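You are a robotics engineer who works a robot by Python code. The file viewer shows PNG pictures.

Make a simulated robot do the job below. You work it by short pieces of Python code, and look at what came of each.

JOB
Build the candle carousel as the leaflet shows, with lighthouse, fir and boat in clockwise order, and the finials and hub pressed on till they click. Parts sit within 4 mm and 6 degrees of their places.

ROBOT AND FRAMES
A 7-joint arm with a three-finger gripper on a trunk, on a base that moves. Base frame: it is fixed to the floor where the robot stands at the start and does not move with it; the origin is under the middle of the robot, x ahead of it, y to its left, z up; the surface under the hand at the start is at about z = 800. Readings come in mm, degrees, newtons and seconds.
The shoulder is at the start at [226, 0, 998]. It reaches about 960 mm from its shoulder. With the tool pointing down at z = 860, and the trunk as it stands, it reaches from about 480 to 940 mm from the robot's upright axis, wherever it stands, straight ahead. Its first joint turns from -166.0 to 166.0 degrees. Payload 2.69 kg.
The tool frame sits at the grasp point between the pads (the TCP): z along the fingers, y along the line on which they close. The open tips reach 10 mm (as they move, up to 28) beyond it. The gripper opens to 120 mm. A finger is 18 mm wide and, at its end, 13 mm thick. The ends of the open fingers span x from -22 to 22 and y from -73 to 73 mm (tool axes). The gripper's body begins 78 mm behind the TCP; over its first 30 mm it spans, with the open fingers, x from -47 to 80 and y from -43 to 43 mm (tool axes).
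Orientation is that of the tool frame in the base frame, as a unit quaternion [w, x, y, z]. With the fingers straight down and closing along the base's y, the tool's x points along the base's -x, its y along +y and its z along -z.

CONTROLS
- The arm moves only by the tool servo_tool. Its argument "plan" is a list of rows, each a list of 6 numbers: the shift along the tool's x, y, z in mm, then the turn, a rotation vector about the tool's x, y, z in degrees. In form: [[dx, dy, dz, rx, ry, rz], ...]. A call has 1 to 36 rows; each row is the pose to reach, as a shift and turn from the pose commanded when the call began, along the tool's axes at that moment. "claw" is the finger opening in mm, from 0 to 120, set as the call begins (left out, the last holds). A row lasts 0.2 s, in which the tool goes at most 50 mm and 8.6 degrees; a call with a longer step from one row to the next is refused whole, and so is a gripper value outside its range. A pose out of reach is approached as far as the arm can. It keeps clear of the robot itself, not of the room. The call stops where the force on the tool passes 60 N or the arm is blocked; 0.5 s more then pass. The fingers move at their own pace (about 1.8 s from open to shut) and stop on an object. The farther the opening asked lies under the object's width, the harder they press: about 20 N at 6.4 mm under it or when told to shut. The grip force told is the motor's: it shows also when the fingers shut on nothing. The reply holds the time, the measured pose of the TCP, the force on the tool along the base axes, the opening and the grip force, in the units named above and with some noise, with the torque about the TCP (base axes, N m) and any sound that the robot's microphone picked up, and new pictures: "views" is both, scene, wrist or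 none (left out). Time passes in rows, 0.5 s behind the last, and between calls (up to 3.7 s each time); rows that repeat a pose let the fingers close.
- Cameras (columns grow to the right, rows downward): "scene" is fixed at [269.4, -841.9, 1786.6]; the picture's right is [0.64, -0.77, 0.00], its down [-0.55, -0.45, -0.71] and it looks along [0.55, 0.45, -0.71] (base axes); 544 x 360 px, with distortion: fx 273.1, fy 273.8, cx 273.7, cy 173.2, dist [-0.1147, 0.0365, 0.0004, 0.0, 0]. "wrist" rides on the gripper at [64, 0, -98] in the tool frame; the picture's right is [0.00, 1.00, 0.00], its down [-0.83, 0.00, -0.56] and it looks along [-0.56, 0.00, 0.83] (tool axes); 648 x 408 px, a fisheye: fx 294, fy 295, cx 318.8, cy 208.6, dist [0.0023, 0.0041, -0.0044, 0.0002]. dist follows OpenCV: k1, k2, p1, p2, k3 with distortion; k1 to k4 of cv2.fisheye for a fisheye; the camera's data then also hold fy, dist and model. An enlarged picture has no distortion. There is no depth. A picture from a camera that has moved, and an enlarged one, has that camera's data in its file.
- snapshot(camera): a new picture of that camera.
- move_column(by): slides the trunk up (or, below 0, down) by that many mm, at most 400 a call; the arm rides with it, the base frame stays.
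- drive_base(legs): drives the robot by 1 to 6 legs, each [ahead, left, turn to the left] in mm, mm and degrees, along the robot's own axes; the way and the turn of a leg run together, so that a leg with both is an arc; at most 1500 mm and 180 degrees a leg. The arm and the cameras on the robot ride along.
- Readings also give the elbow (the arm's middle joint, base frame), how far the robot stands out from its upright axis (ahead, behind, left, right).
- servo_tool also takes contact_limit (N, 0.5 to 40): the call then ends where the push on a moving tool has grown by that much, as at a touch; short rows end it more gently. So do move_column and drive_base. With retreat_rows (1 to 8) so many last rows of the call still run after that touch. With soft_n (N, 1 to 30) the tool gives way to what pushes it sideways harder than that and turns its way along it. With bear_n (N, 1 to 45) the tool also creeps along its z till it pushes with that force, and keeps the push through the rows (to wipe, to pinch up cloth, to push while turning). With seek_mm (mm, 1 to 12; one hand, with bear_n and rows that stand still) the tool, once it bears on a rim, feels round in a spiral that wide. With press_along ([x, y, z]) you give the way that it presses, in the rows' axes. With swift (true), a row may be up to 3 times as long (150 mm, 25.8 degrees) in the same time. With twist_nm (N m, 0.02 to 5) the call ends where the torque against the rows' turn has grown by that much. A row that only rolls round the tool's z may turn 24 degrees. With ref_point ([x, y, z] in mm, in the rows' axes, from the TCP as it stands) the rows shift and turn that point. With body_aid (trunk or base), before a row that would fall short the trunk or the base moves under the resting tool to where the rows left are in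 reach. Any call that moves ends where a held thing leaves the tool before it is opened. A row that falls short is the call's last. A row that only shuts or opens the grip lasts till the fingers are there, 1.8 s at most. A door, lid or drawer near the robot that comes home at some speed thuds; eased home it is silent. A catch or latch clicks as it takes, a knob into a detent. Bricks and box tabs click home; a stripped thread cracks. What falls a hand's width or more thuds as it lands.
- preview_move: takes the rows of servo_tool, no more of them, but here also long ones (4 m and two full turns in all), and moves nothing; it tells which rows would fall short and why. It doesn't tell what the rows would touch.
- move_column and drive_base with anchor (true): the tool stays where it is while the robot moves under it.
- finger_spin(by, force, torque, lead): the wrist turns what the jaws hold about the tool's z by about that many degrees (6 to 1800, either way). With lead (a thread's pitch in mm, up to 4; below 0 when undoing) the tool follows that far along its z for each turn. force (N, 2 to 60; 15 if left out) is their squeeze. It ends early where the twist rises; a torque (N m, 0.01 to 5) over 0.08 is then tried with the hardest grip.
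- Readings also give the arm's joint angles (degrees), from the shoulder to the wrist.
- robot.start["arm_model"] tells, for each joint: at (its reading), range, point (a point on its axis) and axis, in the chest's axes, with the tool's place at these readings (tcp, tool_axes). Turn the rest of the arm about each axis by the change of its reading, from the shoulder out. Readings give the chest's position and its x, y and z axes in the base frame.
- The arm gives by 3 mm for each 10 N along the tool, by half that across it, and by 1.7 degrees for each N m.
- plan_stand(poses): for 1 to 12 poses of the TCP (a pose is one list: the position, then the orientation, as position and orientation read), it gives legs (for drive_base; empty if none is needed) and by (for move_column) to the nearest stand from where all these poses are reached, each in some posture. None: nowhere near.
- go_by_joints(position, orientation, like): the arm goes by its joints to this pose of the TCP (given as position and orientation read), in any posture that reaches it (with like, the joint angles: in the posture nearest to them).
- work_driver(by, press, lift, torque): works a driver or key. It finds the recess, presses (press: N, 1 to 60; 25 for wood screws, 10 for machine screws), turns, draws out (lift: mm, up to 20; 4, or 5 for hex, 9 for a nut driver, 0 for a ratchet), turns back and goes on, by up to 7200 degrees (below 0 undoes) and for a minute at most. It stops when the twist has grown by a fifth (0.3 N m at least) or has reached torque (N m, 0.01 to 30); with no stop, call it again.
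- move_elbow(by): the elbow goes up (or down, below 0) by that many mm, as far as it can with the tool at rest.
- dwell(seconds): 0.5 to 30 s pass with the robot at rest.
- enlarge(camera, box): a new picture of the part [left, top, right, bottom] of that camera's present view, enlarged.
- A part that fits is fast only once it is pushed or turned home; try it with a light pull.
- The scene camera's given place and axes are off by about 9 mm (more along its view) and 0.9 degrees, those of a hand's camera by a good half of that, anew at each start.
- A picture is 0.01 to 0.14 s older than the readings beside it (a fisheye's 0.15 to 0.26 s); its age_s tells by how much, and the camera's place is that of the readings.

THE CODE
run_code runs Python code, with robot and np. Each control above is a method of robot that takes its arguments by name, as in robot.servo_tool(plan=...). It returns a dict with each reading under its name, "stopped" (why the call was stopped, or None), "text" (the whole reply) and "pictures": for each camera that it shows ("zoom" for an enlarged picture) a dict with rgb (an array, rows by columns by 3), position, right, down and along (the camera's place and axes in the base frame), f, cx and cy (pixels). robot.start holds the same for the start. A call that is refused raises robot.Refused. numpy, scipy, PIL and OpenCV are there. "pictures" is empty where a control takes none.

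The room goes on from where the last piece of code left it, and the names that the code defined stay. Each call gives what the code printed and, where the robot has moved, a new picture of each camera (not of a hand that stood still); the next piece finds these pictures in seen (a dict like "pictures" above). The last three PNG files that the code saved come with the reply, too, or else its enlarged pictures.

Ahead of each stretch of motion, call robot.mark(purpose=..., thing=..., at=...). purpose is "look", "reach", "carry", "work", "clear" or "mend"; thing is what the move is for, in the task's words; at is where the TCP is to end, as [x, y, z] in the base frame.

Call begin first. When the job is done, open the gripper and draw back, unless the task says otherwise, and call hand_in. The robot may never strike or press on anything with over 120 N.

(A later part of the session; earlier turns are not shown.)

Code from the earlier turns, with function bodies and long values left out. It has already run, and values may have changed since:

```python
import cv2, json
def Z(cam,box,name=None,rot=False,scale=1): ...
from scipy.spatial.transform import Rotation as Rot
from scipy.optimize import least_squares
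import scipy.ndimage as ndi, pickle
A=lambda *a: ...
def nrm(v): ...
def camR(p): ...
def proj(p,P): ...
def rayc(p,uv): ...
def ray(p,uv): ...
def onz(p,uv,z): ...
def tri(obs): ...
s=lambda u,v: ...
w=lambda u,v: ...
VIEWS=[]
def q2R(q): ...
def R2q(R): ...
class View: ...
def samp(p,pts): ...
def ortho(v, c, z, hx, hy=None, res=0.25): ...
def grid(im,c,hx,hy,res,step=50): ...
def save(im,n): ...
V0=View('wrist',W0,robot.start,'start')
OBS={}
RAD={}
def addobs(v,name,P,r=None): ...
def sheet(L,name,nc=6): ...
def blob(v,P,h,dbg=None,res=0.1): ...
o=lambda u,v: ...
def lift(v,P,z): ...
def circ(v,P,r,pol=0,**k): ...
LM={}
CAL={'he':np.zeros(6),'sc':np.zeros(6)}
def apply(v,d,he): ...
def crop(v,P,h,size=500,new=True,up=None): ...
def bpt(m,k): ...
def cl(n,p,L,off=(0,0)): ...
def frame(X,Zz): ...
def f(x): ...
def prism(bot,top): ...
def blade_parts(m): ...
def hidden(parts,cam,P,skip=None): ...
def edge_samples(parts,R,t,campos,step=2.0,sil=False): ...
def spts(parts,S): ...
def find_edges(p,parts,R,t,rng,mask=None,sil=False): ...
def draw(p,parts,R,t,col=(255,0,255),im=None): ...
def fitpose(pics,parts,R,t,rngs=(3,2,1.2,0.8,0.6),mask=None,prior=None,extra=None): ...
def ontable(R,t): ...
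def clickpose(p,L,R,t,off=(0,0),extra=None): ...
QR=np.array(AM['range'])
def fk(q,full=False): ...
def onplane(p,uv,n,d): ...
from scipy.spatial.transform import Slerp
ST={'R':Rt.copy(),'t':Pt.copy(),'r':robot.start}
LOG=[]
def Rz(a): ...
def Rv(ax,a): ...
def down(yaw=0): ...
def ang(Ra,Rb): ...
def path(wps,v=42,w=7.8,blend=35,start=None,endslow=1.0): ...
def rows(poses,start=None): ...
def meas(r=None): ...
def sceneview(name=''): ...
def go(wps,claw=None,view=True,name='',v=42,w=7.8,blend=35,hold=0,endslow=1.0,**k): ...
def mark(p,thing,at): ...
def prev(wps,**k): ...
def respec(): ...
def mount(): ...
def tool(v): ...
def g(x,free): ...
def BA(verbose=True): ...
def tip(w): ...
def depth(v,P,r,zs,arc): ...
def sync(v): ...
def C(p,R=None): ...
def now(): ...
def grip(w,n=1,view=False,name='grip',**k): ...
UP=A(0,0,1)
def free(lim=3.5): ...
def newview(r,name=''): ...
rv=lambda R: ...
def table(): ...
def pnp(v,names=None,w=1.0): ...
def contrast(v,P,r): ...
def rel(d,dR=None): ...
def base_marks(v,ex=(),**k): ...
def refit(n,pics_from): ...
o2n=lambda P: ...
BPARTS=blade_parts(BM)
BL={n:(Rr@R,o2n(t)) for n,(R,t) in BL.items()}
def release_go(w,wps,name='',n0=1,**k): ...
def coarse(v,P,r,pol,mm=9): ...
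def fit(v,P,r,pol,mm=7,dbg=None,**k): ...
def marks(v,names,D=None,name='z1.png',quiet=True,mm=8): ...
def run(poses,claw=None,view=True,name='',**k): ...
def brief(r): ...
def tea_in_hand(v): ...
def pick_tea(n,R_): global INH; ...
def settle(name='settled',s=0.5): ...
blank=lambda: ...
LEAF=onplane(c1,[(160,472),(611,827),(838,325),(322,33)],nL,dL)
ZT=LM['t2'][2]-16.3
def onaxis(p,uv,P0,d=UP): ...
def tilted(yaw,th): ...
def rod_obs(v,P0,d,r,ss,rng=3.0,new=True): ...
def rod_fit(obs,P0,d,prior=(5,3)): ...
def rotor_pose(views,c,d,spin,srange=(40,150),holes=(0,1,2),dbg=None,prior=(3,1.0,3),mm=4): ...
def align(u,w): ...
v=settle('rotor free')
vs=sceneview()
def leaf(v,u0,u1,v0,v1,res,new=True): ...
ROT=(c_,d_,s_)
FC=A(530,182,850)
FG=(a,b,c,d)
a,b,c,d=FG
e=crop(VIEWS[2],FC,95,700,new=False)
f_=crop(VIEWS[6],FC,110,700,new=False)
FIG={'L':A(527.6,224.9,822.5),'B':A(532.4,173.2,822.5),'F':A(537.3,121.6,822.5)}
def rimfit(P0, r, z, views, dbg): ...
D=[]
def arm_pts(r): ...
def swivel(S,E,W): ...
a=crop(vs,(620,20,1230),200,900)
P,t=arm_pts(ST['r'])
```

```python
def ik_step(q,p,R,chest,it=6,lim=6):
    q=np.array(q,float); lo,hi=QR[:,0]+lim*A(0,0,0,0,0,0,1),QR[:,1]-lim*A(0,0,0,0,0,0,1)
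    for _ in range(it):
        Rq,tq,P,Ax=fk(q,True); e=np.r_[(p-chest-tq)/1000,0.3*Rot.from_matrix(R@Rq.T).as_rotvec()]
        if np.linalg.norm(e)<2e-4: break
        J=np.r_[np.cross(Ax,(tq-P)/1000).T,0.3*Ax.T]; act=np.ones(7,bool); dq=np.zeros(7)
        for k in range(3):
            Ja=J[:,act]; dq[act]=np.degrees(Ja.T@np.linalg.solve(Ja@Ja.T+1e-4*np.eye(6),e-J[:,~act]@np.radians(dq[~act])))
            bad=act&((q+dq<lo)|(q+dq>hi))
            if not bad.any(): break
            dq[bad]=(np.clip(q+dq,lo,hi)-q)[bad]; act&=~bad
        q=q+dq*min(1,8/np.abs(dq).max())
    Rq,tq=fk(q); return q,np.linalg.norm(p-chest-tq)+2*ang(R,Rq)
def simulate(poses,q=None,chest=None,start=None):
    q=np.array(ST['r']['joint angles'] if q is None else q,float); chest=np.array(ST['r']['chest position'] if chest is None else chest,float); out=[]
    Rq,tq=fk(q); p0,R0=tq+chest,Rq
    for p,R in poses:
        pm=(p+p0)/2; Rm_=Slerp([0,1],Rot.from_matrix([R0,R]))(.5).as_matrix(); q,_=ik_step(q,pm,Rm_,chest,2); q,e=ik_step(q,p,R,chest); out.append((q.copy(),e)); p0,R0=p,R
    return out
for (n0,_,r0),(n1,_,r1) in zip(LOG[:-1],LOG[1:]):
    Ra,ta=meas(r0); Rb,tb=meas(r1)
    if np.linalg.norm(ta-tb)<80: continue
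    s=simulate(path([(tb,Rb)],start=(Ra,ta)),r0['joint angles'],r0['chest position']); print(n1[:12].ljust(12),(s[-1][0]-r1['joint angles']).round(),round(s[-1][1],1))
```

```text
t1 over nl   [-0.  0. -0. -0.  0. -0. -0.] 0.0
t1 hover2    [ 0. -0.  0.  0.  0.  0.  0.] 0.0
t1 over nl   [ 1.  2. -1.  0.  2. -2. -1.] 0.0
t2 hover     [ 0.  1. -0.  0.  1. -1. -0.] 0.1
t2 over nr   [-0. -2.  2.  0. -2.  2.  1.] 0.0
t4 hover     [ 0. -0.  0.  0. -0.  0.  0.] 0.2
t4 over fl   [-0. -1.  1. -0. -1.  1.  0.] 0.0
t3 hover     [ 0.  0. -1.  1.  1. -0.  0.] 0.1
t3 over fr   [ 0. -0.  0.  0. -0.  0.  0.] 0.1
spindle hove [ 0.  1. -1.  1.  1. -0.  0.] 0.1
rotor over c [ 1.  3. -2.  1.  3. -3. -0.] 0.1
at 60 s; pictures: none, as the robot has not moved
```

```python
OB={}
def col(P,z0,z1,r,st=5): z=np.arange(z0,z1+.1,st); return np.c_[np.full(len(z),P[0]),np.full(len(z),P[1]),z,np.full(len(z),r)]
def disc(P,z,r,st=10):
    L=[[P[0],P[1],z,0]]
    for rr in np.linspace(0,r,max(2,int(r/st)+1))[1:]:
        a=np.linspace(0,2*np.pi,max(6,int(2*np.pi*rr/st)),endpoint=False); L+=list(np.c_[P[0]+rr*np.cos(a),P[1]+rr*np.sin(a),z+0*a,0*a])
    return np.array(L)
def quad(Q,st=12):
    Q=np.array(Q,float); n=int(np.linalg.norm(Q[1]-Q[0])/st)+2; m=int(np.linalg.norm(Q[3]-Q[0])/st)+2; u,w=[x.ravel()[:,None] for x in np.meshgrid(np.linspace(0,1,n),np.linspace(0,1,m))]
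    P=(1-u)*(1-w)*Q[0]+u*(1-w)*Q[1]+u*w*Q[2]+(1-u)*w*Q[3]; return np.c_[P,0*u]
cc=LM['c']
OB['spindle']=col(cc,862,1053,4); OB['plate']=disc(cc,862.3,55); OB['base']=disc(cc,cc[2],130,14); OB['leaflet']=quad(LEAF)
for n in ('tnr','tnl','tfr','tfl'): OB[n]=np.r_[disc(LM[n],LM[n][2],19,8),[[*LM[n][:2],LM[n][2]+5,1]]]
OB['post1']=col((724,179),835,975,14); OB['post2']=col((720,235),835,975,14)
OB['L']=col(FIG['L'],832,879,10); OB['F']=np.r_[col(FIG['F'],832,845,15),col(FIG['F'],850,872,8)]; OB['B']=np.r_[col(FIG['B'],830,876,5),col(FIG['B']+A(0,13,0),830,845,5),col(FIG['B']-A(0,13,0),830,850,5)]
OB['cloth']=quad([(500,300,865),(680,300,865),(680,520,865),(500,520,865)],20); OB['crate']=quad([(700,290,925),(1050,320,925),(1050,650,925),(700,650,925)],20)
def gboxes(w):
    tp=tip(w)+0.5; h=w/2; B=[]
    for sy,xh in ((-1,9),(1,22)):
        yy=lambda a,b: sorted((sy*a,sy*b))
        B+=[('finger',(-xh,xh),yy(h,h+13),(tp-50,tp)),('knuckle',(-xh-3,xh+3),yy(h+2,h+22),(tp-66,tp-42)),('link',(-xh-1,xh+1),yy(min(h,13),max(h,13)+20),(-80,tp-60))]
    return B+[('body',(-47,47),(-43,43),(-150,-78)),('box',(-64,-47),(-27,27),(-155,-98)),('camera',(40,90),(-22,22),(-128,-79))]
def clear_pose(p,R,w,q=None,chest=None,skip=(),held=None):
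    out={}; names=[n for n in OB if n not in skip]; X=np.concatenate([OB[n] for n in names]); idx=np.concatenate([[i]*len(OB[n]) for i,n in enumerate(names)]); Q=(X[:,:3]-p)@R
    def add(part,d):
        k=d.argmin()
        if part not in out or d[k]<out[part][0]: out[part]=(float(d[k]),names[idx[k]])
    for part,bx,by,bz in gboxes(w):
        lo=A(bx[0],by[0],bz[0]); hi=A(bx[1],by[1],bz[1]); add(part,np.linalg.norm(np.maximum(0,np.maximum(lo-Q,Q-hi)),axis=1)-X[:,3])
        cs=np.array([[a,b,c] for a in bx for b in by for c in bz])@R.T+p; zc=cs[:,2].min()-ZT
        if 'table' not in skip and zc<out[part][0]: out[part]=(float(zc),'table')
    def cap(part,a,b,r):
        u=np.clip((X[:,:3]-a)@(b-a)/((b-a)@(b-a)),0,1); add(part,np.linalg.norm(X[:,:3]-a-u[:,None]*(b-a),axis=1)-r-X[:,3])
        for s in np.linspace(0,1,8):
            z=a+s*(b-a)
            if z[0]>480-r and z[2]-r-ZT<out[part][0]: out[part]=(float(z[2]-r-ZT),'table')
    cap('housing',p-R[:,2]*150,p-R[:,2]*235,38)
    if q is not None:
        _,_,P,Ax=fk(q,True); P=P+chest; cap('wrist',P[5]-Ax[5]*25,P[5]+Ax[5]*25,38); cap('forearm',P[4],P[5],42); cap('forearm',P[3],P[4],50); cap('elbow',P[3]-Ax[3]*25,P[3]+Ax[3]*25,60); cap('upper',P[1],P[3],55)
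    if held is not None:
        Hh=held[:,:3]@R.T+p; dd=np.linalg.norm(Hh[:,None]-X[None,:,:3],axis=2)-held[:,3:4]-X[None,:,3]; add('held',dd.min(0))
    return out
def check(wps,w,q=None,start=None,skip=(),held=None,chest=None,show=30,**k):
    st=start or now(); ps=path(wps,start=st,**k); chest=np.array(ST['r']['chest position'] if chest is None else chest,float); s=simulate(ps,q,chest); best={}
    prevp=(st[1],st[0])
    for i,((p,R),(qq,e)) in enumerate(zip(ps,s)):
        for pp,qx in (((p+prevp[0])/2,None),(p,qq)):
            for part,(d,n) in clear_pose(pp,R,w,qx,chest,skip,held).items():
                if part not in best or d<best[part][0]: best[part]=(round(d),n,i)
        prevp=(p,R)
    Q=np.array([x for x,_ in s]); P=fk(Q[-1],True)[2]+chest
    print(' rows',len(ps),'err',round(max(e for _,e in s),1),'q',Q[-1].round(),'margin',np.minimum(Q-QR[:,0],QR[:,1]-Q).min(0).round(),'maxstep',np.abs(np.diff(Q,axis=0)).max().round() if len(Q)>1 else 0,'elbow',P[3].round())
    print('   ',{k:x for k,x in sorted(best.items(),key=lambda a:a[1][0]) if x[0]<show})
    return Q[-1],(ps[-1][1],ps[-1][0])
def goT(wps,**k): return go([C(p,R) for p,R in wps],**k)
sync(v); R,t=now()
RL=tilted(-105,25); GL=A(*FIG['L'][:2],849)-RL@A(7,0,26); hL=GL-RL[:,2]*30+UP*14
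W1=[(t-R[:,2]*55+A(-8,10,0),R),(hL+A(20,0,70),RL),(hL,RL)]
q1,s1=check(W1,40,blend=[25,40])
q2,s2=check([(GL,RL)],40,q1,s1,skip=('L',))
hole=lambda k,c=None,s=None: (ROT[0] if c is None else c)+35.1*A(np.cos(np.radians((ROT[2] if s is None else s)+120*k)),np.sin(np.radians((ROT[2] if s is None else s)+120*k)),0)
for yaw in (-145,-130,-160):
    RP=tilted(yaw,25); PL=hole(0)+UP*(849-822.5)-RP@A(7,0,26)
    held=np.array([[*(A(7,0,26)+RL.T@UP*z),12] for z in (-26,-10,10,28)])
    q3,s3=check([(GL+UP*75,RL),(A(660,105,955),None),(PL+A(22,45,55),RP),(PL+UP*25,RP)],18,q2,s2,skip=('L',),held=held,show=60)
    q4,s4=check([(PL,RP)],28,q3,s3,skip=('L',),show=60)
```

```text
vis tool [ 709.61   16.9  1028.47] off [ 0.96  0.53 -7.22] [ 0.18 -0.11  0.22]
 rows 12 err 5.8 q [ 10. 120. -93. 106. -54. 104.  18.] margin [117.   0.  54.  41.  82.   0. 105.] maxstep 12.0 elbow [ 541.  -21. 1177.]
    {'finger': (14, 'spindle', 0), 'knuckle': (16, 'spindle', 0), 'link': (16, 'spindle', 0)}
 rows 3 err 0.1 q [ 11. 117. -96. 110. -58. 100.  19.] margin [153.   5.  51.  37. 106.  12. 153.] maxstep 2.0 elbow [ 549.  -29. 1161.]
    {'finger': (13, 'B', 2)}
 rows 14 err 0.2 q [  27.  117. -104.   72.  -57.  112.    6.] margin [136.   2.  43.  37. 100.   0. 153.] maxstep 7.0 elbow [ 532. -114. 1157.]
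    {'finger': (8, 'spindle', 13), 'camera': (11, 'post2', 6), 'held': (14, 'plate', 13), 'body': (18, 'post1', 6), 'box': (20, 'spindle', 13), 'knuckle': (22, 'spindle', 13), 'link': (30, 'spindle', 13)}
 rows 3 err 0.0 q [  27.  116. -105.   74.  -58.  109.    7.] margin [137.   7.  42.  70. 106.   4. 165.] maxstep 1.0 elbow [ 535. -118. 1147.]
    {'finger': (12, 'spindle', 0), 'box': (19, 'spindle', 0), 'knuckle': (24, 'spindle', 0), 'body': (26, 'spindle', 0), 'link': (31, 'spindle', 2), 'forearm': (45, 'spindle', 2)}
 rows 12 err 0.1 q [  27.  117. -101.   76.  -63.  112.   -5.] margin [137.   2.  45.  38.  99.   0. 153.] maxstep 10.0 elbow [ 531. -117. 1156.]
    {'camera': (11, 'post2', 6), 'finger': (14, 'spindle', 11), 'held': (14, 'plate', 11), 'box': (18, 'spindle', 11), 'body': (19, 'post1', 6), 'knuckle': (26, 'spindle', 11), 'link': (31, 'post1', 6)}
 rows 3 err 0.1 q [  27.  115. -102.   78.  -64.  110.   -4.] margin [137.   7.  45.  69. 100.   4. 167.] maxstep 1.0 elbow [ 535. -120. 1146.]
    {'finger': (15, 'spindle', 2), 'box': (18, 'spindle', 2), 'body': (25, 'spindle', 2), 'knuckle': (29, 'spindle', 0), 'link': (34, 'spindle', 0), 'forearm': (43, 'spindle', 2)}
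 rows 16 err 0.2 q [  28.  117. -104.   69.  -52.  111.   19.] margin [136.   2.  42.  37. 100.   0. 153.] maxstep 6.0 elbow [ 531. -120. 1153.]
    {'finger': (3, 'spindle', 15), 'camera': (10, 'post2', 6), 'held': (14, 'plate', 15), 'knuckle': (18, 'spindle', 15), 'body': (18, 'post1', 6), 'box': (19, 'spindle', 15), 'link': (27, 'spindle', 15)}
 rows 3 err 0.0 q [  28.  115. -105.   71.  -53.  109.   19.] margin [136.   8.  42.  68. 111.   5. 153.] maxstep 1.0 elbow [ 534. -124. 1143.]
    {'finger': (5, 'spindle', 2), 'box': (18, 'spindle', 0), 'knuckle': (19, 'spindle', 2), 'body': (25, 'spindle', 0), 'link': (27, 'spindle', 0), 'forearm': (49, 'spindle', 2)}
at 60 s; pictures: none, as the robot has not moved
```

```python
RL=tilted(-90,25); GL=A(*FIG['L'][:2],849)-RL@A(7,0,26); hL=GL-RL[:,2]*22+UP*22
back=-nrm(R[:,2]*A(1,1,0))
W1=[(t+back*52+UP*12,R),(hL+A(25,-15,70),tilted(-85,22)),(hL,RL)]
q1,s1=check(W1,40,blend=[25,40])
q2,s2=check([(GL,RL)],36,q1,s1,skip=('L',))
held=np.array([[*(A(7,0,26)+RL.T@UP*z),12] for z in (-26,-10,10,28)])
RP=tilted(-135,25); PL=hole(0)+UP*(849-822.5)-RP@A(7,0,26)
W2=[(GL+UP*60,RL),(A(640,150,1000),tilted(-105,14)),(A(752,108,995),tilted(-128,18)),(PL+A(10,12,52),RP),(PL+UP*20,RP)]
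q3,s3=check(W2,18,q2,s2,skip=('L',),held=held,show=50,blend=[25,50,40,20])
```

```text
rows 10 err 0.1 q [ 10. 121. -92. 110. -58. 103.   6.] margin [117.   0.  55.  37.  82.   4. 106.] maxstep 11.0 elbow [ 536.  -19. 1185.]
    {'finger': (14, 'spindle', 1), 'link': (14, 'spindle', 0), 'knuckle': (16, 'spindle', 0)}
 rows 3 err 0.1 q [ 11. 118. -95. 113. -62. 100.   8.] margin [153.   3.  52.  34. 102.  13. 164.] maxstep 2.0 elbow [ 546.  -23. 1168.]
    {'finger': (17, 'B', 2)}
 rows 12 err 0.1 q [  27.  116. -102.   75.  -62.  112.   -1.] margin [134.   1.  45.  34. 102.   0. 165.] maxstep 9.0 elbow [ 532. -117. 1153.]
    {'held': (9, 'plate', 11), 'finger': (13, 'spindle', 11), 'box': (19, 'spindle', 11), 'knuckle': (24, 'spindle', 11), 'body': (26, 'spindle', 11), 'link': (31, 'spindle', 11)}
at 60 s; pictures: none, as the robot has not moved
```

```python
mark('reach','lighthouse',GL)
v=goT(W1,blend=[25,40],v=40,endslow=2,hold=1,name='L hover'); free()
vs=sceneview()
marks(v,['hn','tnl','tnr'],name=None); sync(v)
a=crop(v,FIG['L']+UP*30,45,600); b=crop(vs,FIG['L']+UP*30,45,600); sheet([a['rgb'],b['rgb']],'z1.png',2)
```

```text
t 63.1 pos [527.8, 239.1, 918.7] F [-0.1, 0.0, 0.3] T [0.01, -0.02, 0.01] w 39.8 g 0.1 q [9.7, 118.2, -89.4, 109.3, -59.5, 106.6, 8.1] STOP: None
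    rows 13 meas-cmd [ 1.16  0.79 -5.98] [-0.14 -0.14  0.06]
  pnp ['tnl', 'tnr'] ['hn:rej'] d [ 0.84  9.97  0.35 -0.6  -1.24  0.82] res [2.11 1.61]
  vis tool [526.05 248.98 920.34] off [-0.59 10.67 -4.35] [-0.66 -0.02 -1.1 ]
at 63 s; pictures: scene, wrist, z1.png
```

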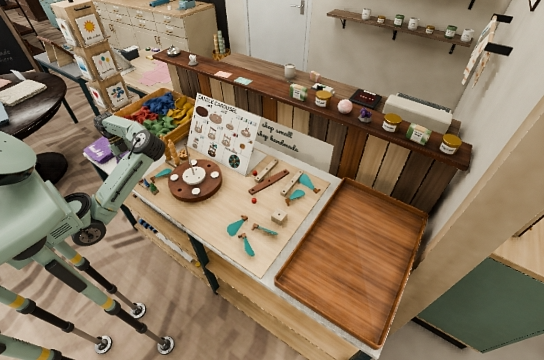

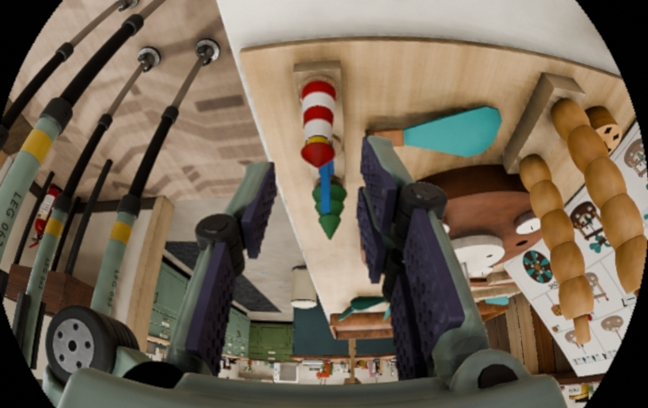

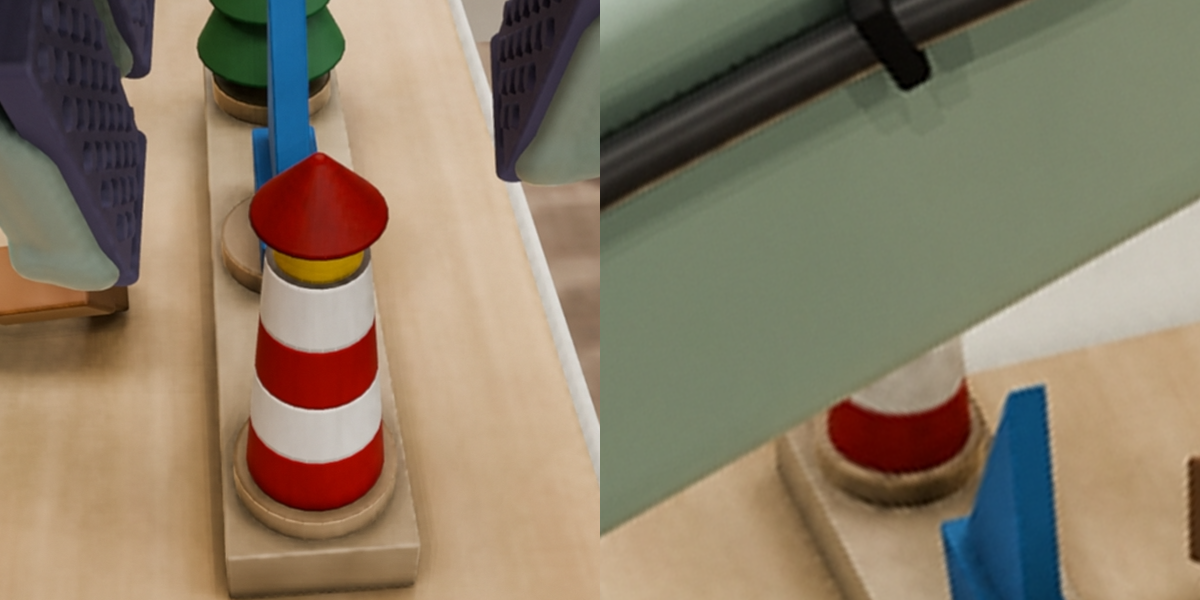

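```python
def drop(v,names=None):
    for k in [k for k in OBS if k[0]==v.id and (names is None or k[1] in names)]: OBS.pop(k); RAD.pop(k,None)
def prior_pose(v):
    v.d=np.zeros(6); v.R,v.t=apply(v,v.d,CAL['he']); Rm,tm=meas(v.read); R,t=tool(v); M,m=mount()
    Rm=Rz(0.17)@Rm; R=Slerp([0,1],Rot.from_matrix([R,Rm]))(0.4).as_matrix(); t=(t+tm)/2; v.R,v.t=R@M,t+R@m
drop(v); prior_pose(v); sync(v)
def rev_samples(circles,sils,cam):
    az=np.arctan2(cam[1],cam[0]); P=[];T=[];W=[];I=[]
    for k,(z,r,a0,a1,w) in enumerate(circles):
        n=max(6,int(np.radians(a1-a0)*r/1.2)); a=az+np.radians(np.linspace(a0,a1,n))
        P+=list(np.c_[r*np.cos(a),r*np.sin(a),z+0*a]); T+=list(np.c_[-np.sin(a),np.cos(a),0*a]); W+=[w]*n; I+=[k]*n
    for z0,r0,z1,r1,w in sils:
        k=(r1-r0)/(z1-z0)
        for z in np.linspace(z0,z1,max(3,int(abs(z1-z0)/1.5))):
            r=r0+k*(z-z0); cs=(r+k*(cam[2]-z))/np.hypot(*cam[:2])
            if abs(cs)>0.97: continue
            for s in (-1,1):
                a=az+s*np.arccos(cs); P.append([r*np.cos(a),r*np.sin(a),z]); T.append(nrm([k*np.cos(a),k*np.sin(a),1])); W.append(w); I.append(-1)
    return np.array(P),np.array(T),np.array(W,float),np.array(I)
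def search(p,P,T,rng):
    uv=proj(p,P); tg=proj(p,P+0.3*T)-uv; tg/=np.linalg.norm(tg,axis=1)[:,None]+1e-9; nn=np.c_[-tg[:,1],tg[:,0]]
    px=((P-p['position'])@p['along'])/p['f']; H,W=p['rgb'].shape[:2]; ss=np.linspace(-1,1,41)
    img=cv2.GaussianBlur(p['rgb'].astype(np.float32),(0,0),1.0); prof=0
    for o_ in (-2,0,2):
        q=uv[:,None]+nn[:,None]*(ss[None,:,None]*(rng/px)[:,None,None])+o_*tg[:,None]
        prof=prof+cv2.remap(img,q[...,0].astype(np.float32),q[...,1].astype(np.float32),cv2.INTER_LINEAR)/3
    lp=(prof+15)**0.6/8; ch=lp-lp.mean(2,keepdims=True); ft=np.concatenate([ch*2.5,lp.mean(2,keepdims=True)],2)
    g=np.linalg.norm(np.gradient(ndi.gaussian_filter1d(ft,1.0,axis=1,mode='nearest'),axis=1),axis=2)/(rng/20)
    k=(g*np.exp(-ss**2/1.5))[:,1:-1].argmax(1)+1; i=np.arange(len(k)); a,b,c=g[i,k-1],g[i,k],g[i,k+1]
    off=(ss[k]+np.clip(0.5*(a-c)/np.minimum(a-2*b+c,-1e-9),-1,1)/20)*rng/px
    ok=(uv>3).all(1)&(uv[:,0]<W-4)&(uv[:,1]<H-4)&(prof.max(2).min(1)>0.5)
    return uv+nn*off[:,None],nn,np.clip(b/0.4,0,1)*ok,px
def axisR(d): return align(UP,d)
def rev_fit(pics,circles,sils,t,d,prior=(3,3,3,2),rngs=(2.5,1.6,1.0,0.7,0.5),shape=False,dbg=None,mask=None,quiet=False):
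    t0,d0=np.array(t,float),nrm(d); t,d=t0.copy(),d0.copy(); circles=[list(c) for c in circles]; nc=len(circles)
    for rng in rngs:
        R=axisR(d); Ms=[]
        for p in pics:
            P,T,W,I=rev_samples(circles,sils,(p['position']-t)@R); tgt,nn,w,px=search(p,P@R.T+t,T@R.T,rng)
            if mask is not None: w=w*mask(p,P@R.T+t)
            Ms.append((p,P,I,tgt,nn,w*W*px))
        def g(x):
            t1=t+x[:3]; d1=nrm(d+A(x[3],x[4],0)/57.3); R1=axisR(d1); e=[]
            for p,P,I,tgt,nn,w in Ms:
                if shape:
                    dz=np.r_[x[5:5+nc],0][I]; dr=np.r_[x[5+nc:],0][I]; rr=np.hypot(P[:,0],P[:,1]); P=P*np.c_[1+dr/rr,1+dr/rr,np.ones(len(P))]+dz[:,None]*UP
                e.append(((proj(p,P@R1.T+t1)-tgt)*nn).sum(1)*w)
            e=np.concatenate(e); s=0.12*max(1,rng/0.7); e=np.sign(e)*s*np.sqrt(np.log1p((e/s)**2))
            return np.r_[e,0.3*(t1-t0)/np.array(prior[:3]),0.3*(d1-d0)[:2]*57.3/prior[3],0.1*x[5:]]
        so=least_squares(g,np.zeros(5+2*nc*shape)); x=so.x; t=t+x[:3]; d=nrm(d+A(x[3],x[4],0)/57.3)
        if shape:
            for k in range(nc): circles[k][0]+=x[5+k]; circles[k][1]+=x[5+nc+k]
    if dbg is not None:
        R=axisR(d)
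        for p in pics:
            im=p['rgb'].copy()
            for q in proj(p,rev_samples(circles,sils,(p['position']-t)@R)[0]@R.T+t): cv2.circle(im,(int(round(q[0]*16)),int(round(q[1]*16))),16,(0,255,255),-1,cv2.LINE_AA,4)
            dbg.append(im)
    if not quiet: print('  rev',t,'tilt',d[:2]*57.3,'rms',np.sqrt((so.fun**2).mean()).round(3))
    return (t,d,circles) if shape else (t,d)
LC=[[5.0,10.7,-70,70,1],[16.2,9.85,-75,75,1],[27.5,8.95,-75,75,1],[38.6,8.1,-75,75,1],[49.5,7.2,-60,60,.5],[55,9.0,-105,105,1]]; LS=[(9,10.4,47,7.4,1)]
D=[]; pa=crop(v,FIG['L']+UP*30,45,700,new=False)
t_,d_=rev_fit([pa],LC[:4],LS,FIG['L'],UP,prior=(3,3,1.5,0.3),dbg=D)
pb=crop(V0,FIG['L']+UP*30,45,700,new=False); pc_=crop(VIEWS[4],FIG['L']+UP*30,45,700,new=False)
t2,d2,LC2=rev_fit([pb,pc_],LC,LS,FIG['L'],UP,prior=(3,3,.05,0.3),dbg=D,shape=True,rngs=(1.5,1.2,1,.7,.5)); print(np.array(LC2))
t_,d_=rev_fit([pa],LC2,LS,t_,UP,prior=(3,3,1.5,0.3),dbg=D)
sheet(D,'z1.png',2)
```

```text
vis tool [527.77 239.36 918.82] off [ 1.13  1.05 -5.86] [-0.09 -0.03  0.32]
  rev [527.38 226.13 820.88] tilt [-0.03  0.08] rms 0.101
  rev [527.62 225.22 822.49] tilt [ 0.02 -0.04] rms 0.086
[[   5.28   10.76  -70.     70.      1.  ]
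 [  15.72   10.02  -75.     75.      1.  ]
 [  27.47    8.76  -75.     75.      1.  ]
 [  37.59    8.    -75.     75.      1.  ]
 [  49.78    7.23  -60.     60.      0.5 ]
 [  55.87    8.68 -105.    105.      1.  ]]
  rev [527.39 226.75 821.84] tilt [-0.01 -0.22] rms 0.094
at 63 s; pictures: z1.png
```

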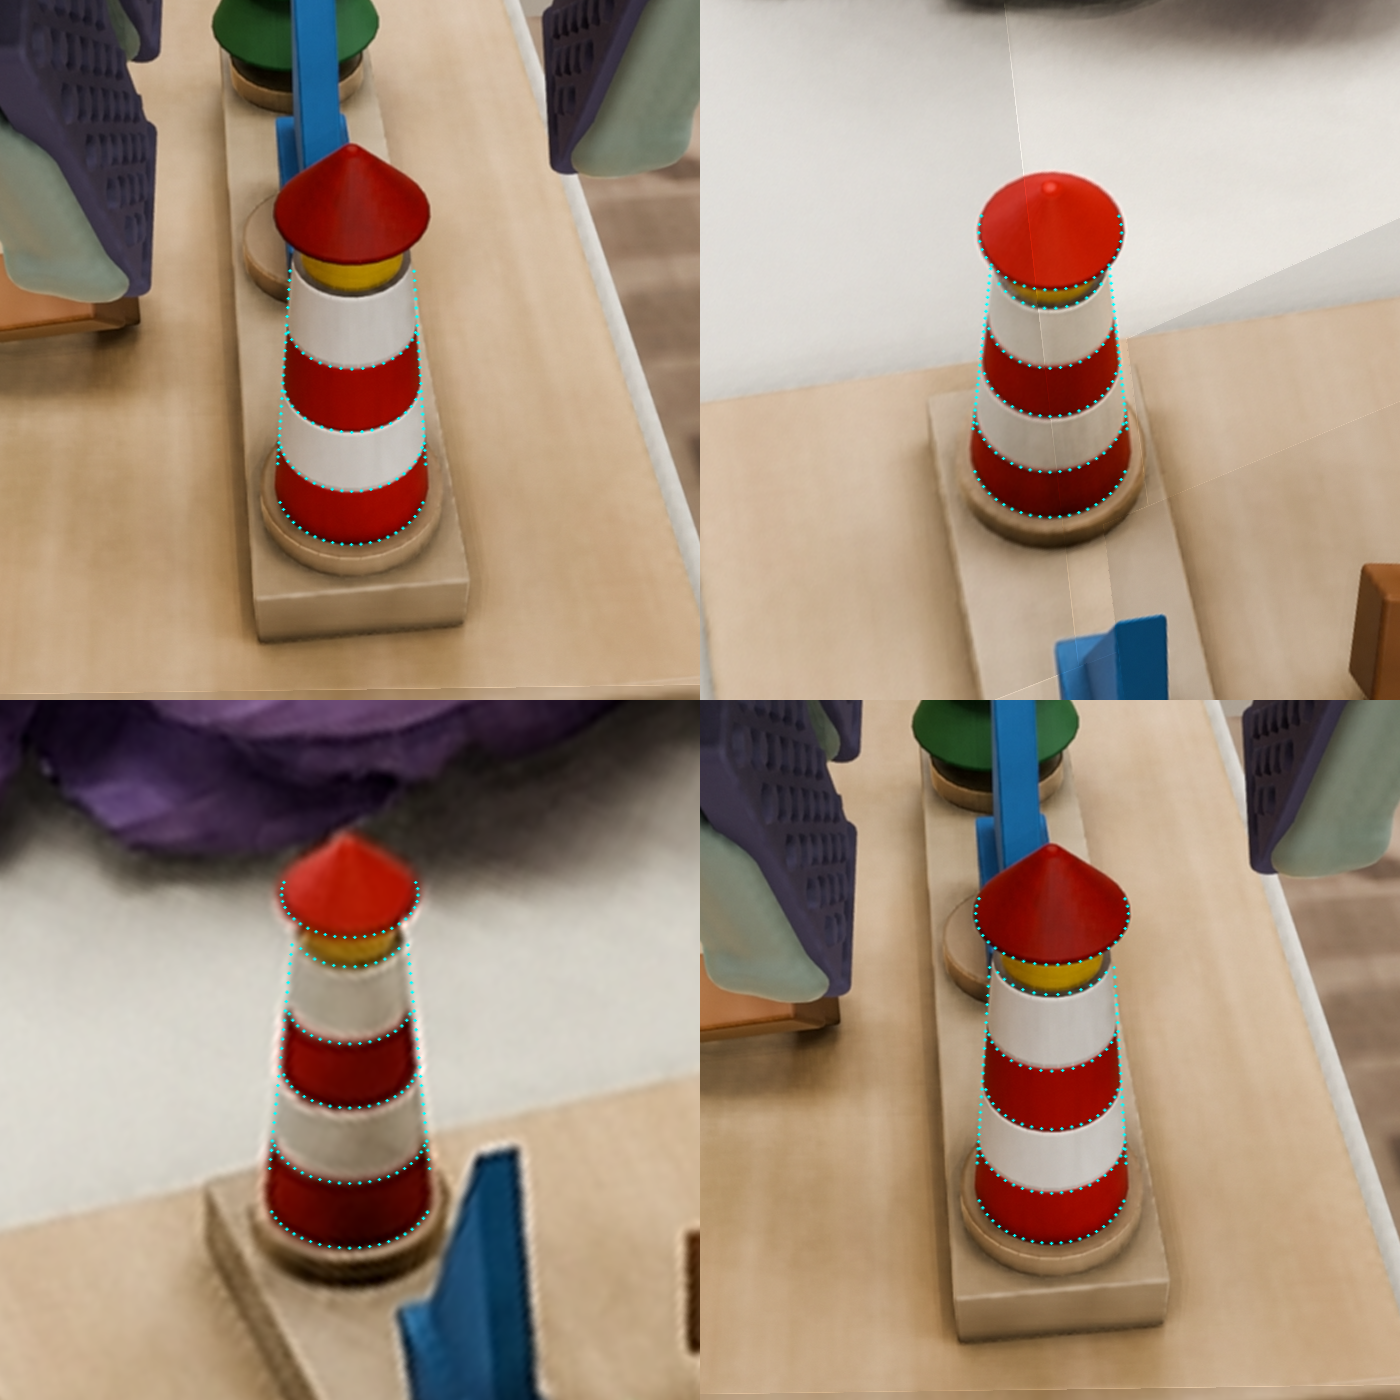

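```python
VLH=v
for P,h in ((FIG['B']+UP*25,40),(FIG['F']+UP*25,40),(BL['B1'][1]+A(45,0,0),75),((722,205,900),110)): v.zat(P,h)
GL=t_+UP*26.5-RL@A(7,0,26)
v=goT([(GL+UP*8-RL[:,2]*6,RL),(GL,RL)],claw=32,contact_limit=4,name='L at',blend=8); free()
prior_pose(v); sync(v); pa=crop(v,FIG['L']+UP*30,45,700); D=[]
t_,d_=rev_fit([pa],LC2,LS,t_,UP,prior=(3,3,1.5,0.3),dbg=D); R,t=tool(v); print('in tool',(t_+UP*26.5-t)@R); sheet(D,'z1.png',1)
```

```text
t 65.4 pos [527.2, 232.2, 874.0] F [0.3, -0.2, 0.2] T [0.0, -0.02, -0.01] w 31.4 g 0.1 q [10.5, 115.1, -93.0, 113.0, -63.5, 102.5, 9.7] STOP: None
    rows 3 meas-cmd [ 0.94  1.86 -6.73] [-0.   -0.    0.07]
  vis tool [527.01 231.75 874.  ] off [ 0.75  1.4  -6.73] [-0.05  0.03  0.36]
  rev [526.88 227.51 821.88] tilt [ 0.04 -0.11] rms 0.099
in tool [ 6.96 -0.1  25.02]
at 65 s; pictures: scene, wrist, z1.png
```

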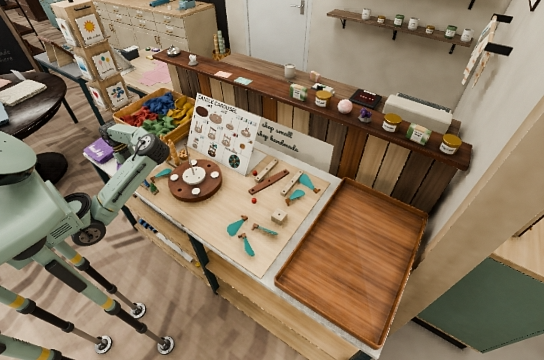

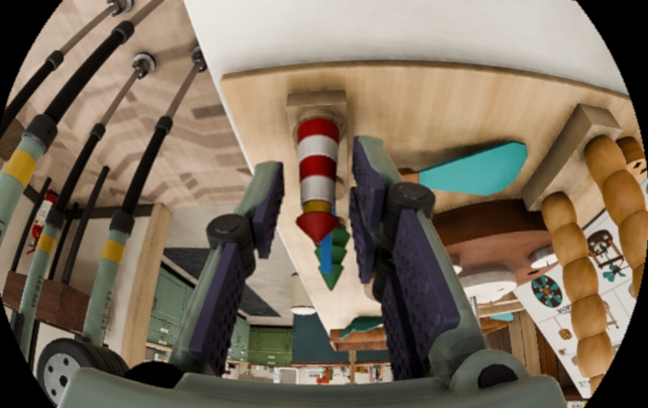

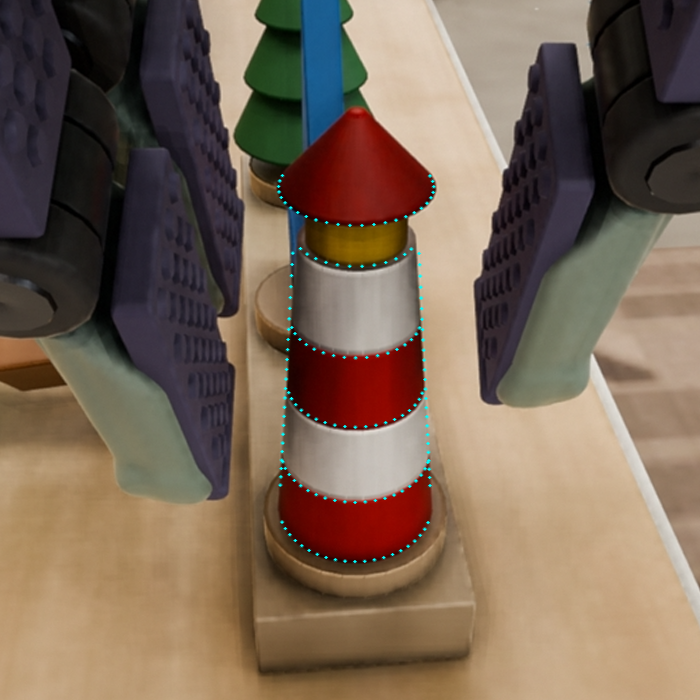

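```python
def poly_item(parts,R,t):
    def gen(cam):
        S=edge_samples(parts,R,t,cam); P,T=spts(parts,S); return P@R.T+t,T@R.T,np.array([s[4] for s in S])
    return gen
def rev_item(circles,sils,t,d=UP):
    R=axisR(d)
    def gen(cam):
        P,T,W,I=rev_samples(circles,sils,(cam-t)@R); return P@R.T+t,T@R.T,W
    return gen
def gripmask(v,w=None):
    R,t=tool(v); w=v.read['gripper_width'] if w is None else w; cam=(v.t-t)@R; B=[b for b in gboxes(w) if b[0] not in('camera','box')]
    def m(P,grow=0.5):
        Q=(P-t)@R; d=cam-Q; ok=np.ones(len(P),bool)
        for nm,bx,by,bz in B:
            lo=A(bx[0],by[0],bz[0])-grow; hi=A(bx[1],by[1],bz[1])+grow
            if nm=='body': hi[0]=40
            with np.errstate(divide='ignore',invalid='ignore'): a=(lo-Q)/d; b=(hi-Q)/d
            ok&=~(np.maximum(np.minimum(a,b).max(1),0.02)<np.minimum(np.maximum(a,b).min(1),1))
        return ok
    return m
def locate(v,items,rngs=(3,2,1.2,.8,.6),dbg=None,sig=(1.5,0.2)):
    """items: (generator, centre, half size); refines the wrist view's pose from known things"""
    pics=[crop(v,c,h,700) for g,c,h in items]; gm=gripmask(v); R0,t0=v.R.copy(),v.t.copy(); Rw=np.eye(3); tw=np.zeros(3)
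    names=[n for i,n in OBS if i==v.id]
    X=lambda P,R_,t_:(P-t0)@R_.T+t0+t_     # world as it looks from the first guess
    for rng in rngs:
        Ms=[]
        for p,(gen,c,h) in zip(pics,items):
            P,T,W=gen(t0-tw); tgt,nn,w,px=search(p,X(P,Rw,tw),T@Rw.T,rng); Ms.append((p,P,tgt,nn,w*W*px*gm(X(P,Rw,tw))))
        def g(x):
            R1=Rot.from_rotvec(np.radians(x[3:])).as_matrix()@Rw; t1=tw+x[:3]
            e=np.concatenate([((proj(p,X(P,R1,t1))-tgt)*nn).sum(1)*w for p,P,tgt,nn,w in Ms]); s=0.12*max(1,rng/0.7); e=np.sign(e)*s*np.sqrt(np.log1p((e/s)**2))
            for n in names: q=(X(LM[n],R1,t1)-t0)@R0; e=np.r_[e,(q-OBS[v.id,n]*np.linalg.norm(q))*(2 if n[0]=='t' else 4)]
            return np.r_[e,0.4*t1/sig[0],0.4*rv(R1)/sig[1]]
        so=least_squares(g,np.zeros(6)); Rw=Rot.from_rotvec(np.radians(so.x[3:])).as_matrix()@Rw; tw=tw+so.x[:3]
    if dbg is not None:
        for p,P,tgt,nn,w in Ms:
            im=p['rgb'].copy()
            for q in proj(p,X(P[w>0],Rw,tw)): cv2.circle(im,(int(round(q[0]*16)),int(round(q[1]*16))),18,(255,0,255),-1,cv2.LINE_AA,4)
            dbg.append(im)
    v.R=Rw.T@R0; v.t=t0-Rw.T@tw; print('  locate: shift',v.t-t0,rv(Rw.T),'rms',np.sqrt((so.fun**2).mean()).round(3))
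# blade model and poses in the present frame
def refit_blade(n,views,dbg=None,rngs=(4,3,2,1.2,.8,.6)):
    R,t=BL[n]; pics=[crop(u,t+R@A(48,0,3),72,800,new=False) for u in views]; gms={id(p):(gripmask(u) if u.cam=='wrist' else None) for p,u in zip(pics,views)}
    R,t,e=fitpose(pics,BPARTS,R,t,rngs=rngs,mask=lambda p,uv,P:1 if gms[id(p)] is None else gms[id(p)](P)); BL[n]=(R,t)
    print(n,t,'rms',round(e,3),'low',[round(float((V@R.T+t)[:,2].min()),1) for V,_,_ in BPARTS],'Xaz',np.degrees(np.arctan2(R[1,0],R[0,0])).round(1),'z row',R[2].round(2))
    if dbg is not None: dbg+=[cv2.resize(draw(p,BPARTS,R,t),(500,500),interpolation=cv2.INTER_AREA) for p in pics]
D=[]
R,t=BL['B2']; BL['B1']=(Rz(7)@R,BL['B1'][1]+A(-2,0,1))
refit_blade('B1',[V0,VIEWS[4],VIEWS[7]],D); sheet(D,'z1.png',3)
```

```text
B1 [570.4  186.67 824.17] rms 0.122 low [817.9, 809.1, 808.0] Xaz -0.8 z row [-0.18 -0.63  0.76]
at 65 s; pictures: z1.png
```

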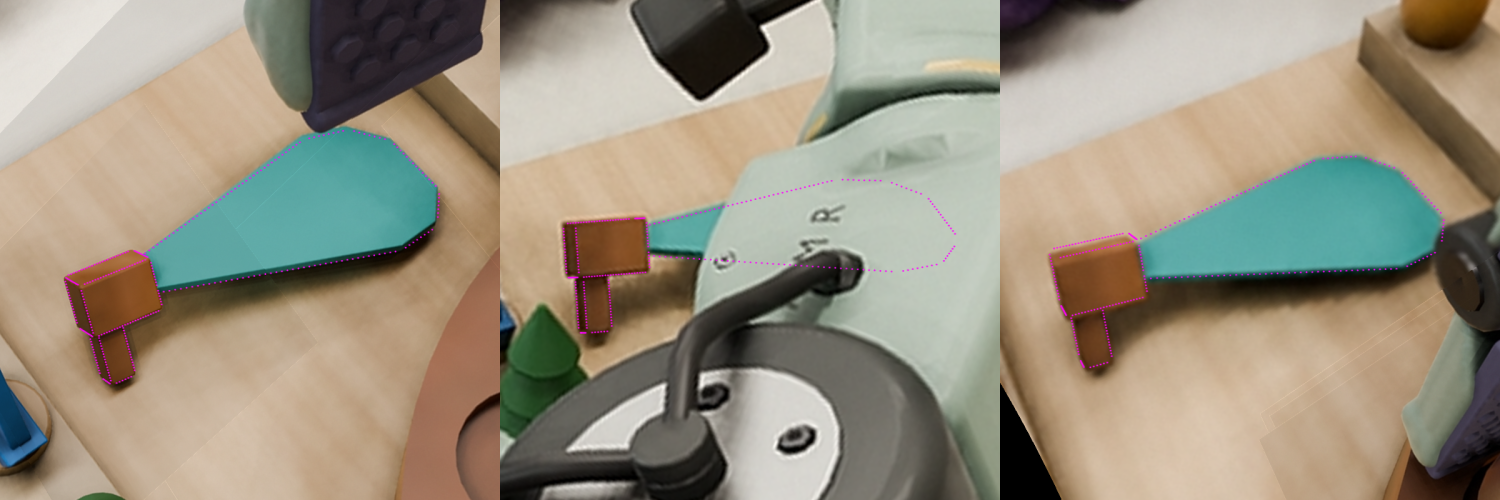

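```python
VLA=v
v=grip(12,view=True,name='L grip'); prior_pose(v); sync(v); R,t=tool(v)
D=[]; t_,d_=rev_fit([crop(v,t_+UP*30,45,700)],LC2,LS,t_,UP,prior=(3,3,3,2),dbg=D); print('in tool',(t_-t)@R,d_@R)
mark('carry','lighthouse',PL)
v=go([rel([0,0,24])],contact_limit=5,name='L lifted',v=15); prior_pose(v); sync(v); R1,t1=tool(v)
t_,d_=rev_fit([crop(v,t_+UP*44,45,700)],LC2,LS,t1+R1@R.T@(t_-t),d_,prior=(3,3,3,2),dbg=D); LIN=((t_-t1)@R1,d_@R1); print('in tool',LIN)
sheet(D,'z1.png',2)
```

```text
t 66.5 pos [527.4, 232.0, 873.9] F [-0.02, -0.05, -0.09] T [-0.01, 0.0, 0.01] w 17.8 g 16.2 q [10.5, 115.1, -93.0, 113.0, -63.5, 102.5, 9.7] STOP: None
    rows 1 meas-cmd [ 1.14  1.66 -6.83] [-0.1  -0.06  0.16]
  vis tool [527.2  231.61 873.89] off [ 0.94  1.26 -6.84] [-0.08  0.01  0.4 ]
  rev [526.82 226.54 820.55] tilt [ 0.   -1.25] rms 0.106
in tool [17.94 -0.35 50.49] [-0.44 -0.   -0.9 ]
t 68.1 pos [527.2, 232.2, 899.3] F [-0.3, 0.0, 1.1] T [-0.02, -0.02, -0.03] w 17.8 g 16.3 q [11.1, 116.9, -90.5, 111.9, -61.2, 104.5, 8.8] STOP: None
    rows 4 meas-cmd [ 0.94  1.86 -5.43] [-0.1  -0.06  0.16]
  vis tool [527.05 231.63 899.43] off [ 0.79  1.28 -5.3 ] [-0.   -0.02  0.31]
  rev [526.66 226.65 846.07] tilt [ 0.04 -1.44] rms 0.107
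in tool (array([17.96, -0.39, 50.49]), array([-0.44,  0.  , -0.9 ]))
at 68 s; pictures: scene, wrist, z1.png
```

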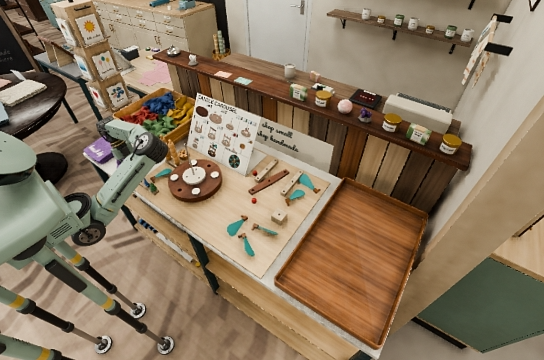

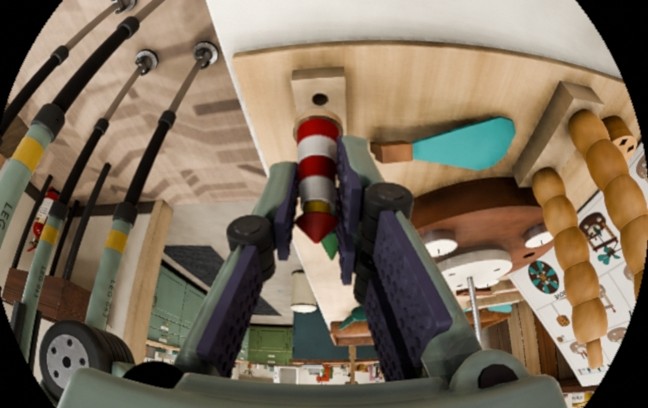

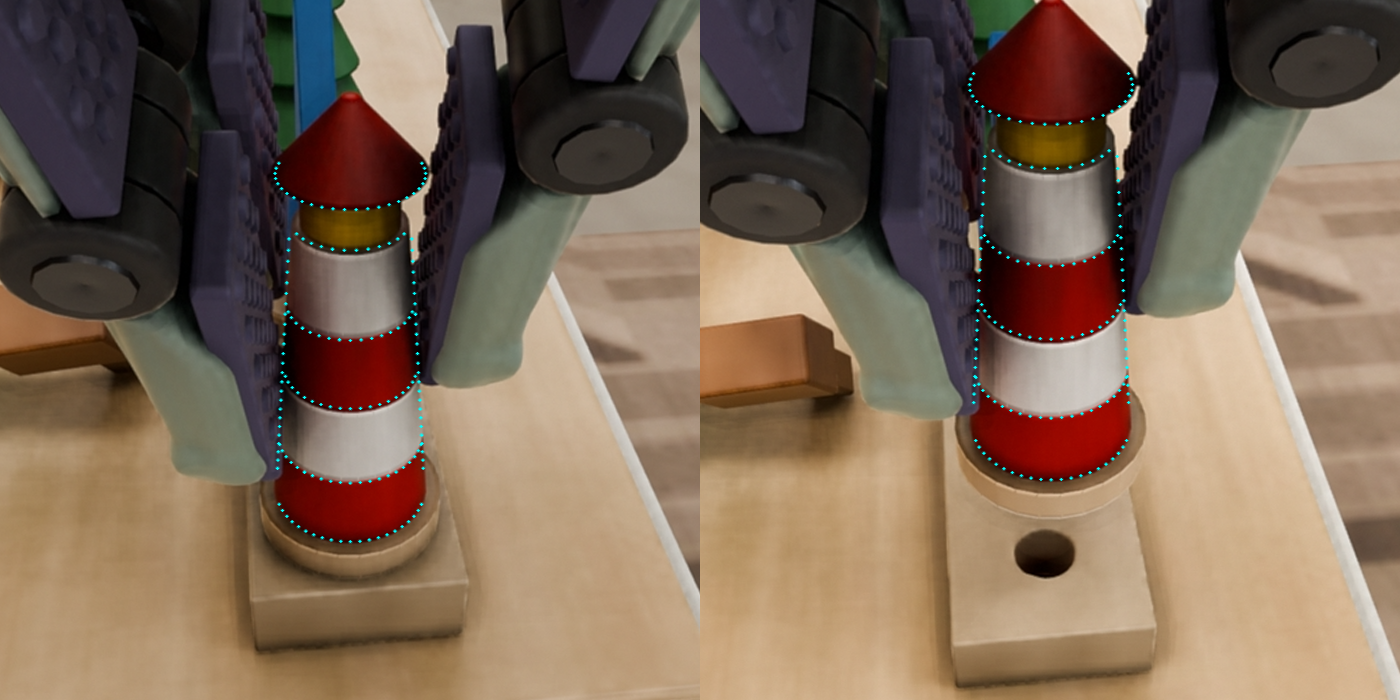

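```python
print('holder hole',fit(v,A(527,226.5,821.5),4.3,1,4),'foot',t_)
LIN=(LIN[0],nrm(LIN[1]+UP@R1))
def figpose(yaw,IN,foot):
    Rp=tilted(yaw,25); Rp=align(Rp@IN[1],UP)@Rp; return foot-Rp@IN[0],Rp
PL,RP=figpose(-135,LIN,hole(0)+UP*16)
R,t=now()
W2=[(t+UP*36,R),(A(640,150,1000),tilted(-105,14)),(A(752,108,995),tilted(-128,18)),(PL+A(10,12,36),RP),(PL,RP)]
check(W2,18,skip=('L',),held=held,show=30,blend=[25,50,40,20])
v=goT(W2,blend=[25,50,40,20],v=36,endslow=2.5,name='L over'); free()
v=settle('L over'); vs=sceneview(); prior_pose(v)
sheet([crop(vs,hole(0)+UP*30,70,600)['rgb'],crop(v,hole(0)+UP*20,50,600)['rgb']],'z1.png',2)
```

```text
holder hole (array([527.67, 226.16, 821.5 ]), np.float64(4.701276272459773), 0.03416271726517779) foot [526.66 226.65 846.07]
 rows 12 err 0.1 q [  26.  117. -104.   74.  -61.  111.   -2.] margin [135.   4.  43.  36. 100.   0. 164.] maxstep 9.0 elbow [ 532. -111. 1154.]
    {'held': (5, 'plate', 11), 'finger': (14, 'spindle', 11), 'box': (21, 'spindle', 11), 'knuckle': (26, 'spindle', 11), 'body': (28, 'spindle', 11)}
t 71.6 pos [743.3, 42.4, 931.7] F [0.6, -0.5, -0.4] T [0.03, 0.02, 0.02] w 17.8 g 16.4 q [26.3, 115.9, -102.2, 73.9, -62.0, 111.9, -0.9] STOP: None
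    rows 15 meas-cmd [ 1.3   1.02 -5.14] [ 0.09 -0.12  0.03]
t 72.1 pos [743.3, 42.5, 931.5] F [0.1, 0.18, -0.32] T [-0.01, -0.01, 0.0] w 17.8 g 16.5 q [26.3, 115.9, -102.2, 74.0, -62.0, 111.9, -0.9] STOP: None
at 72 s; pictures: scene, wrist, z1.png
```

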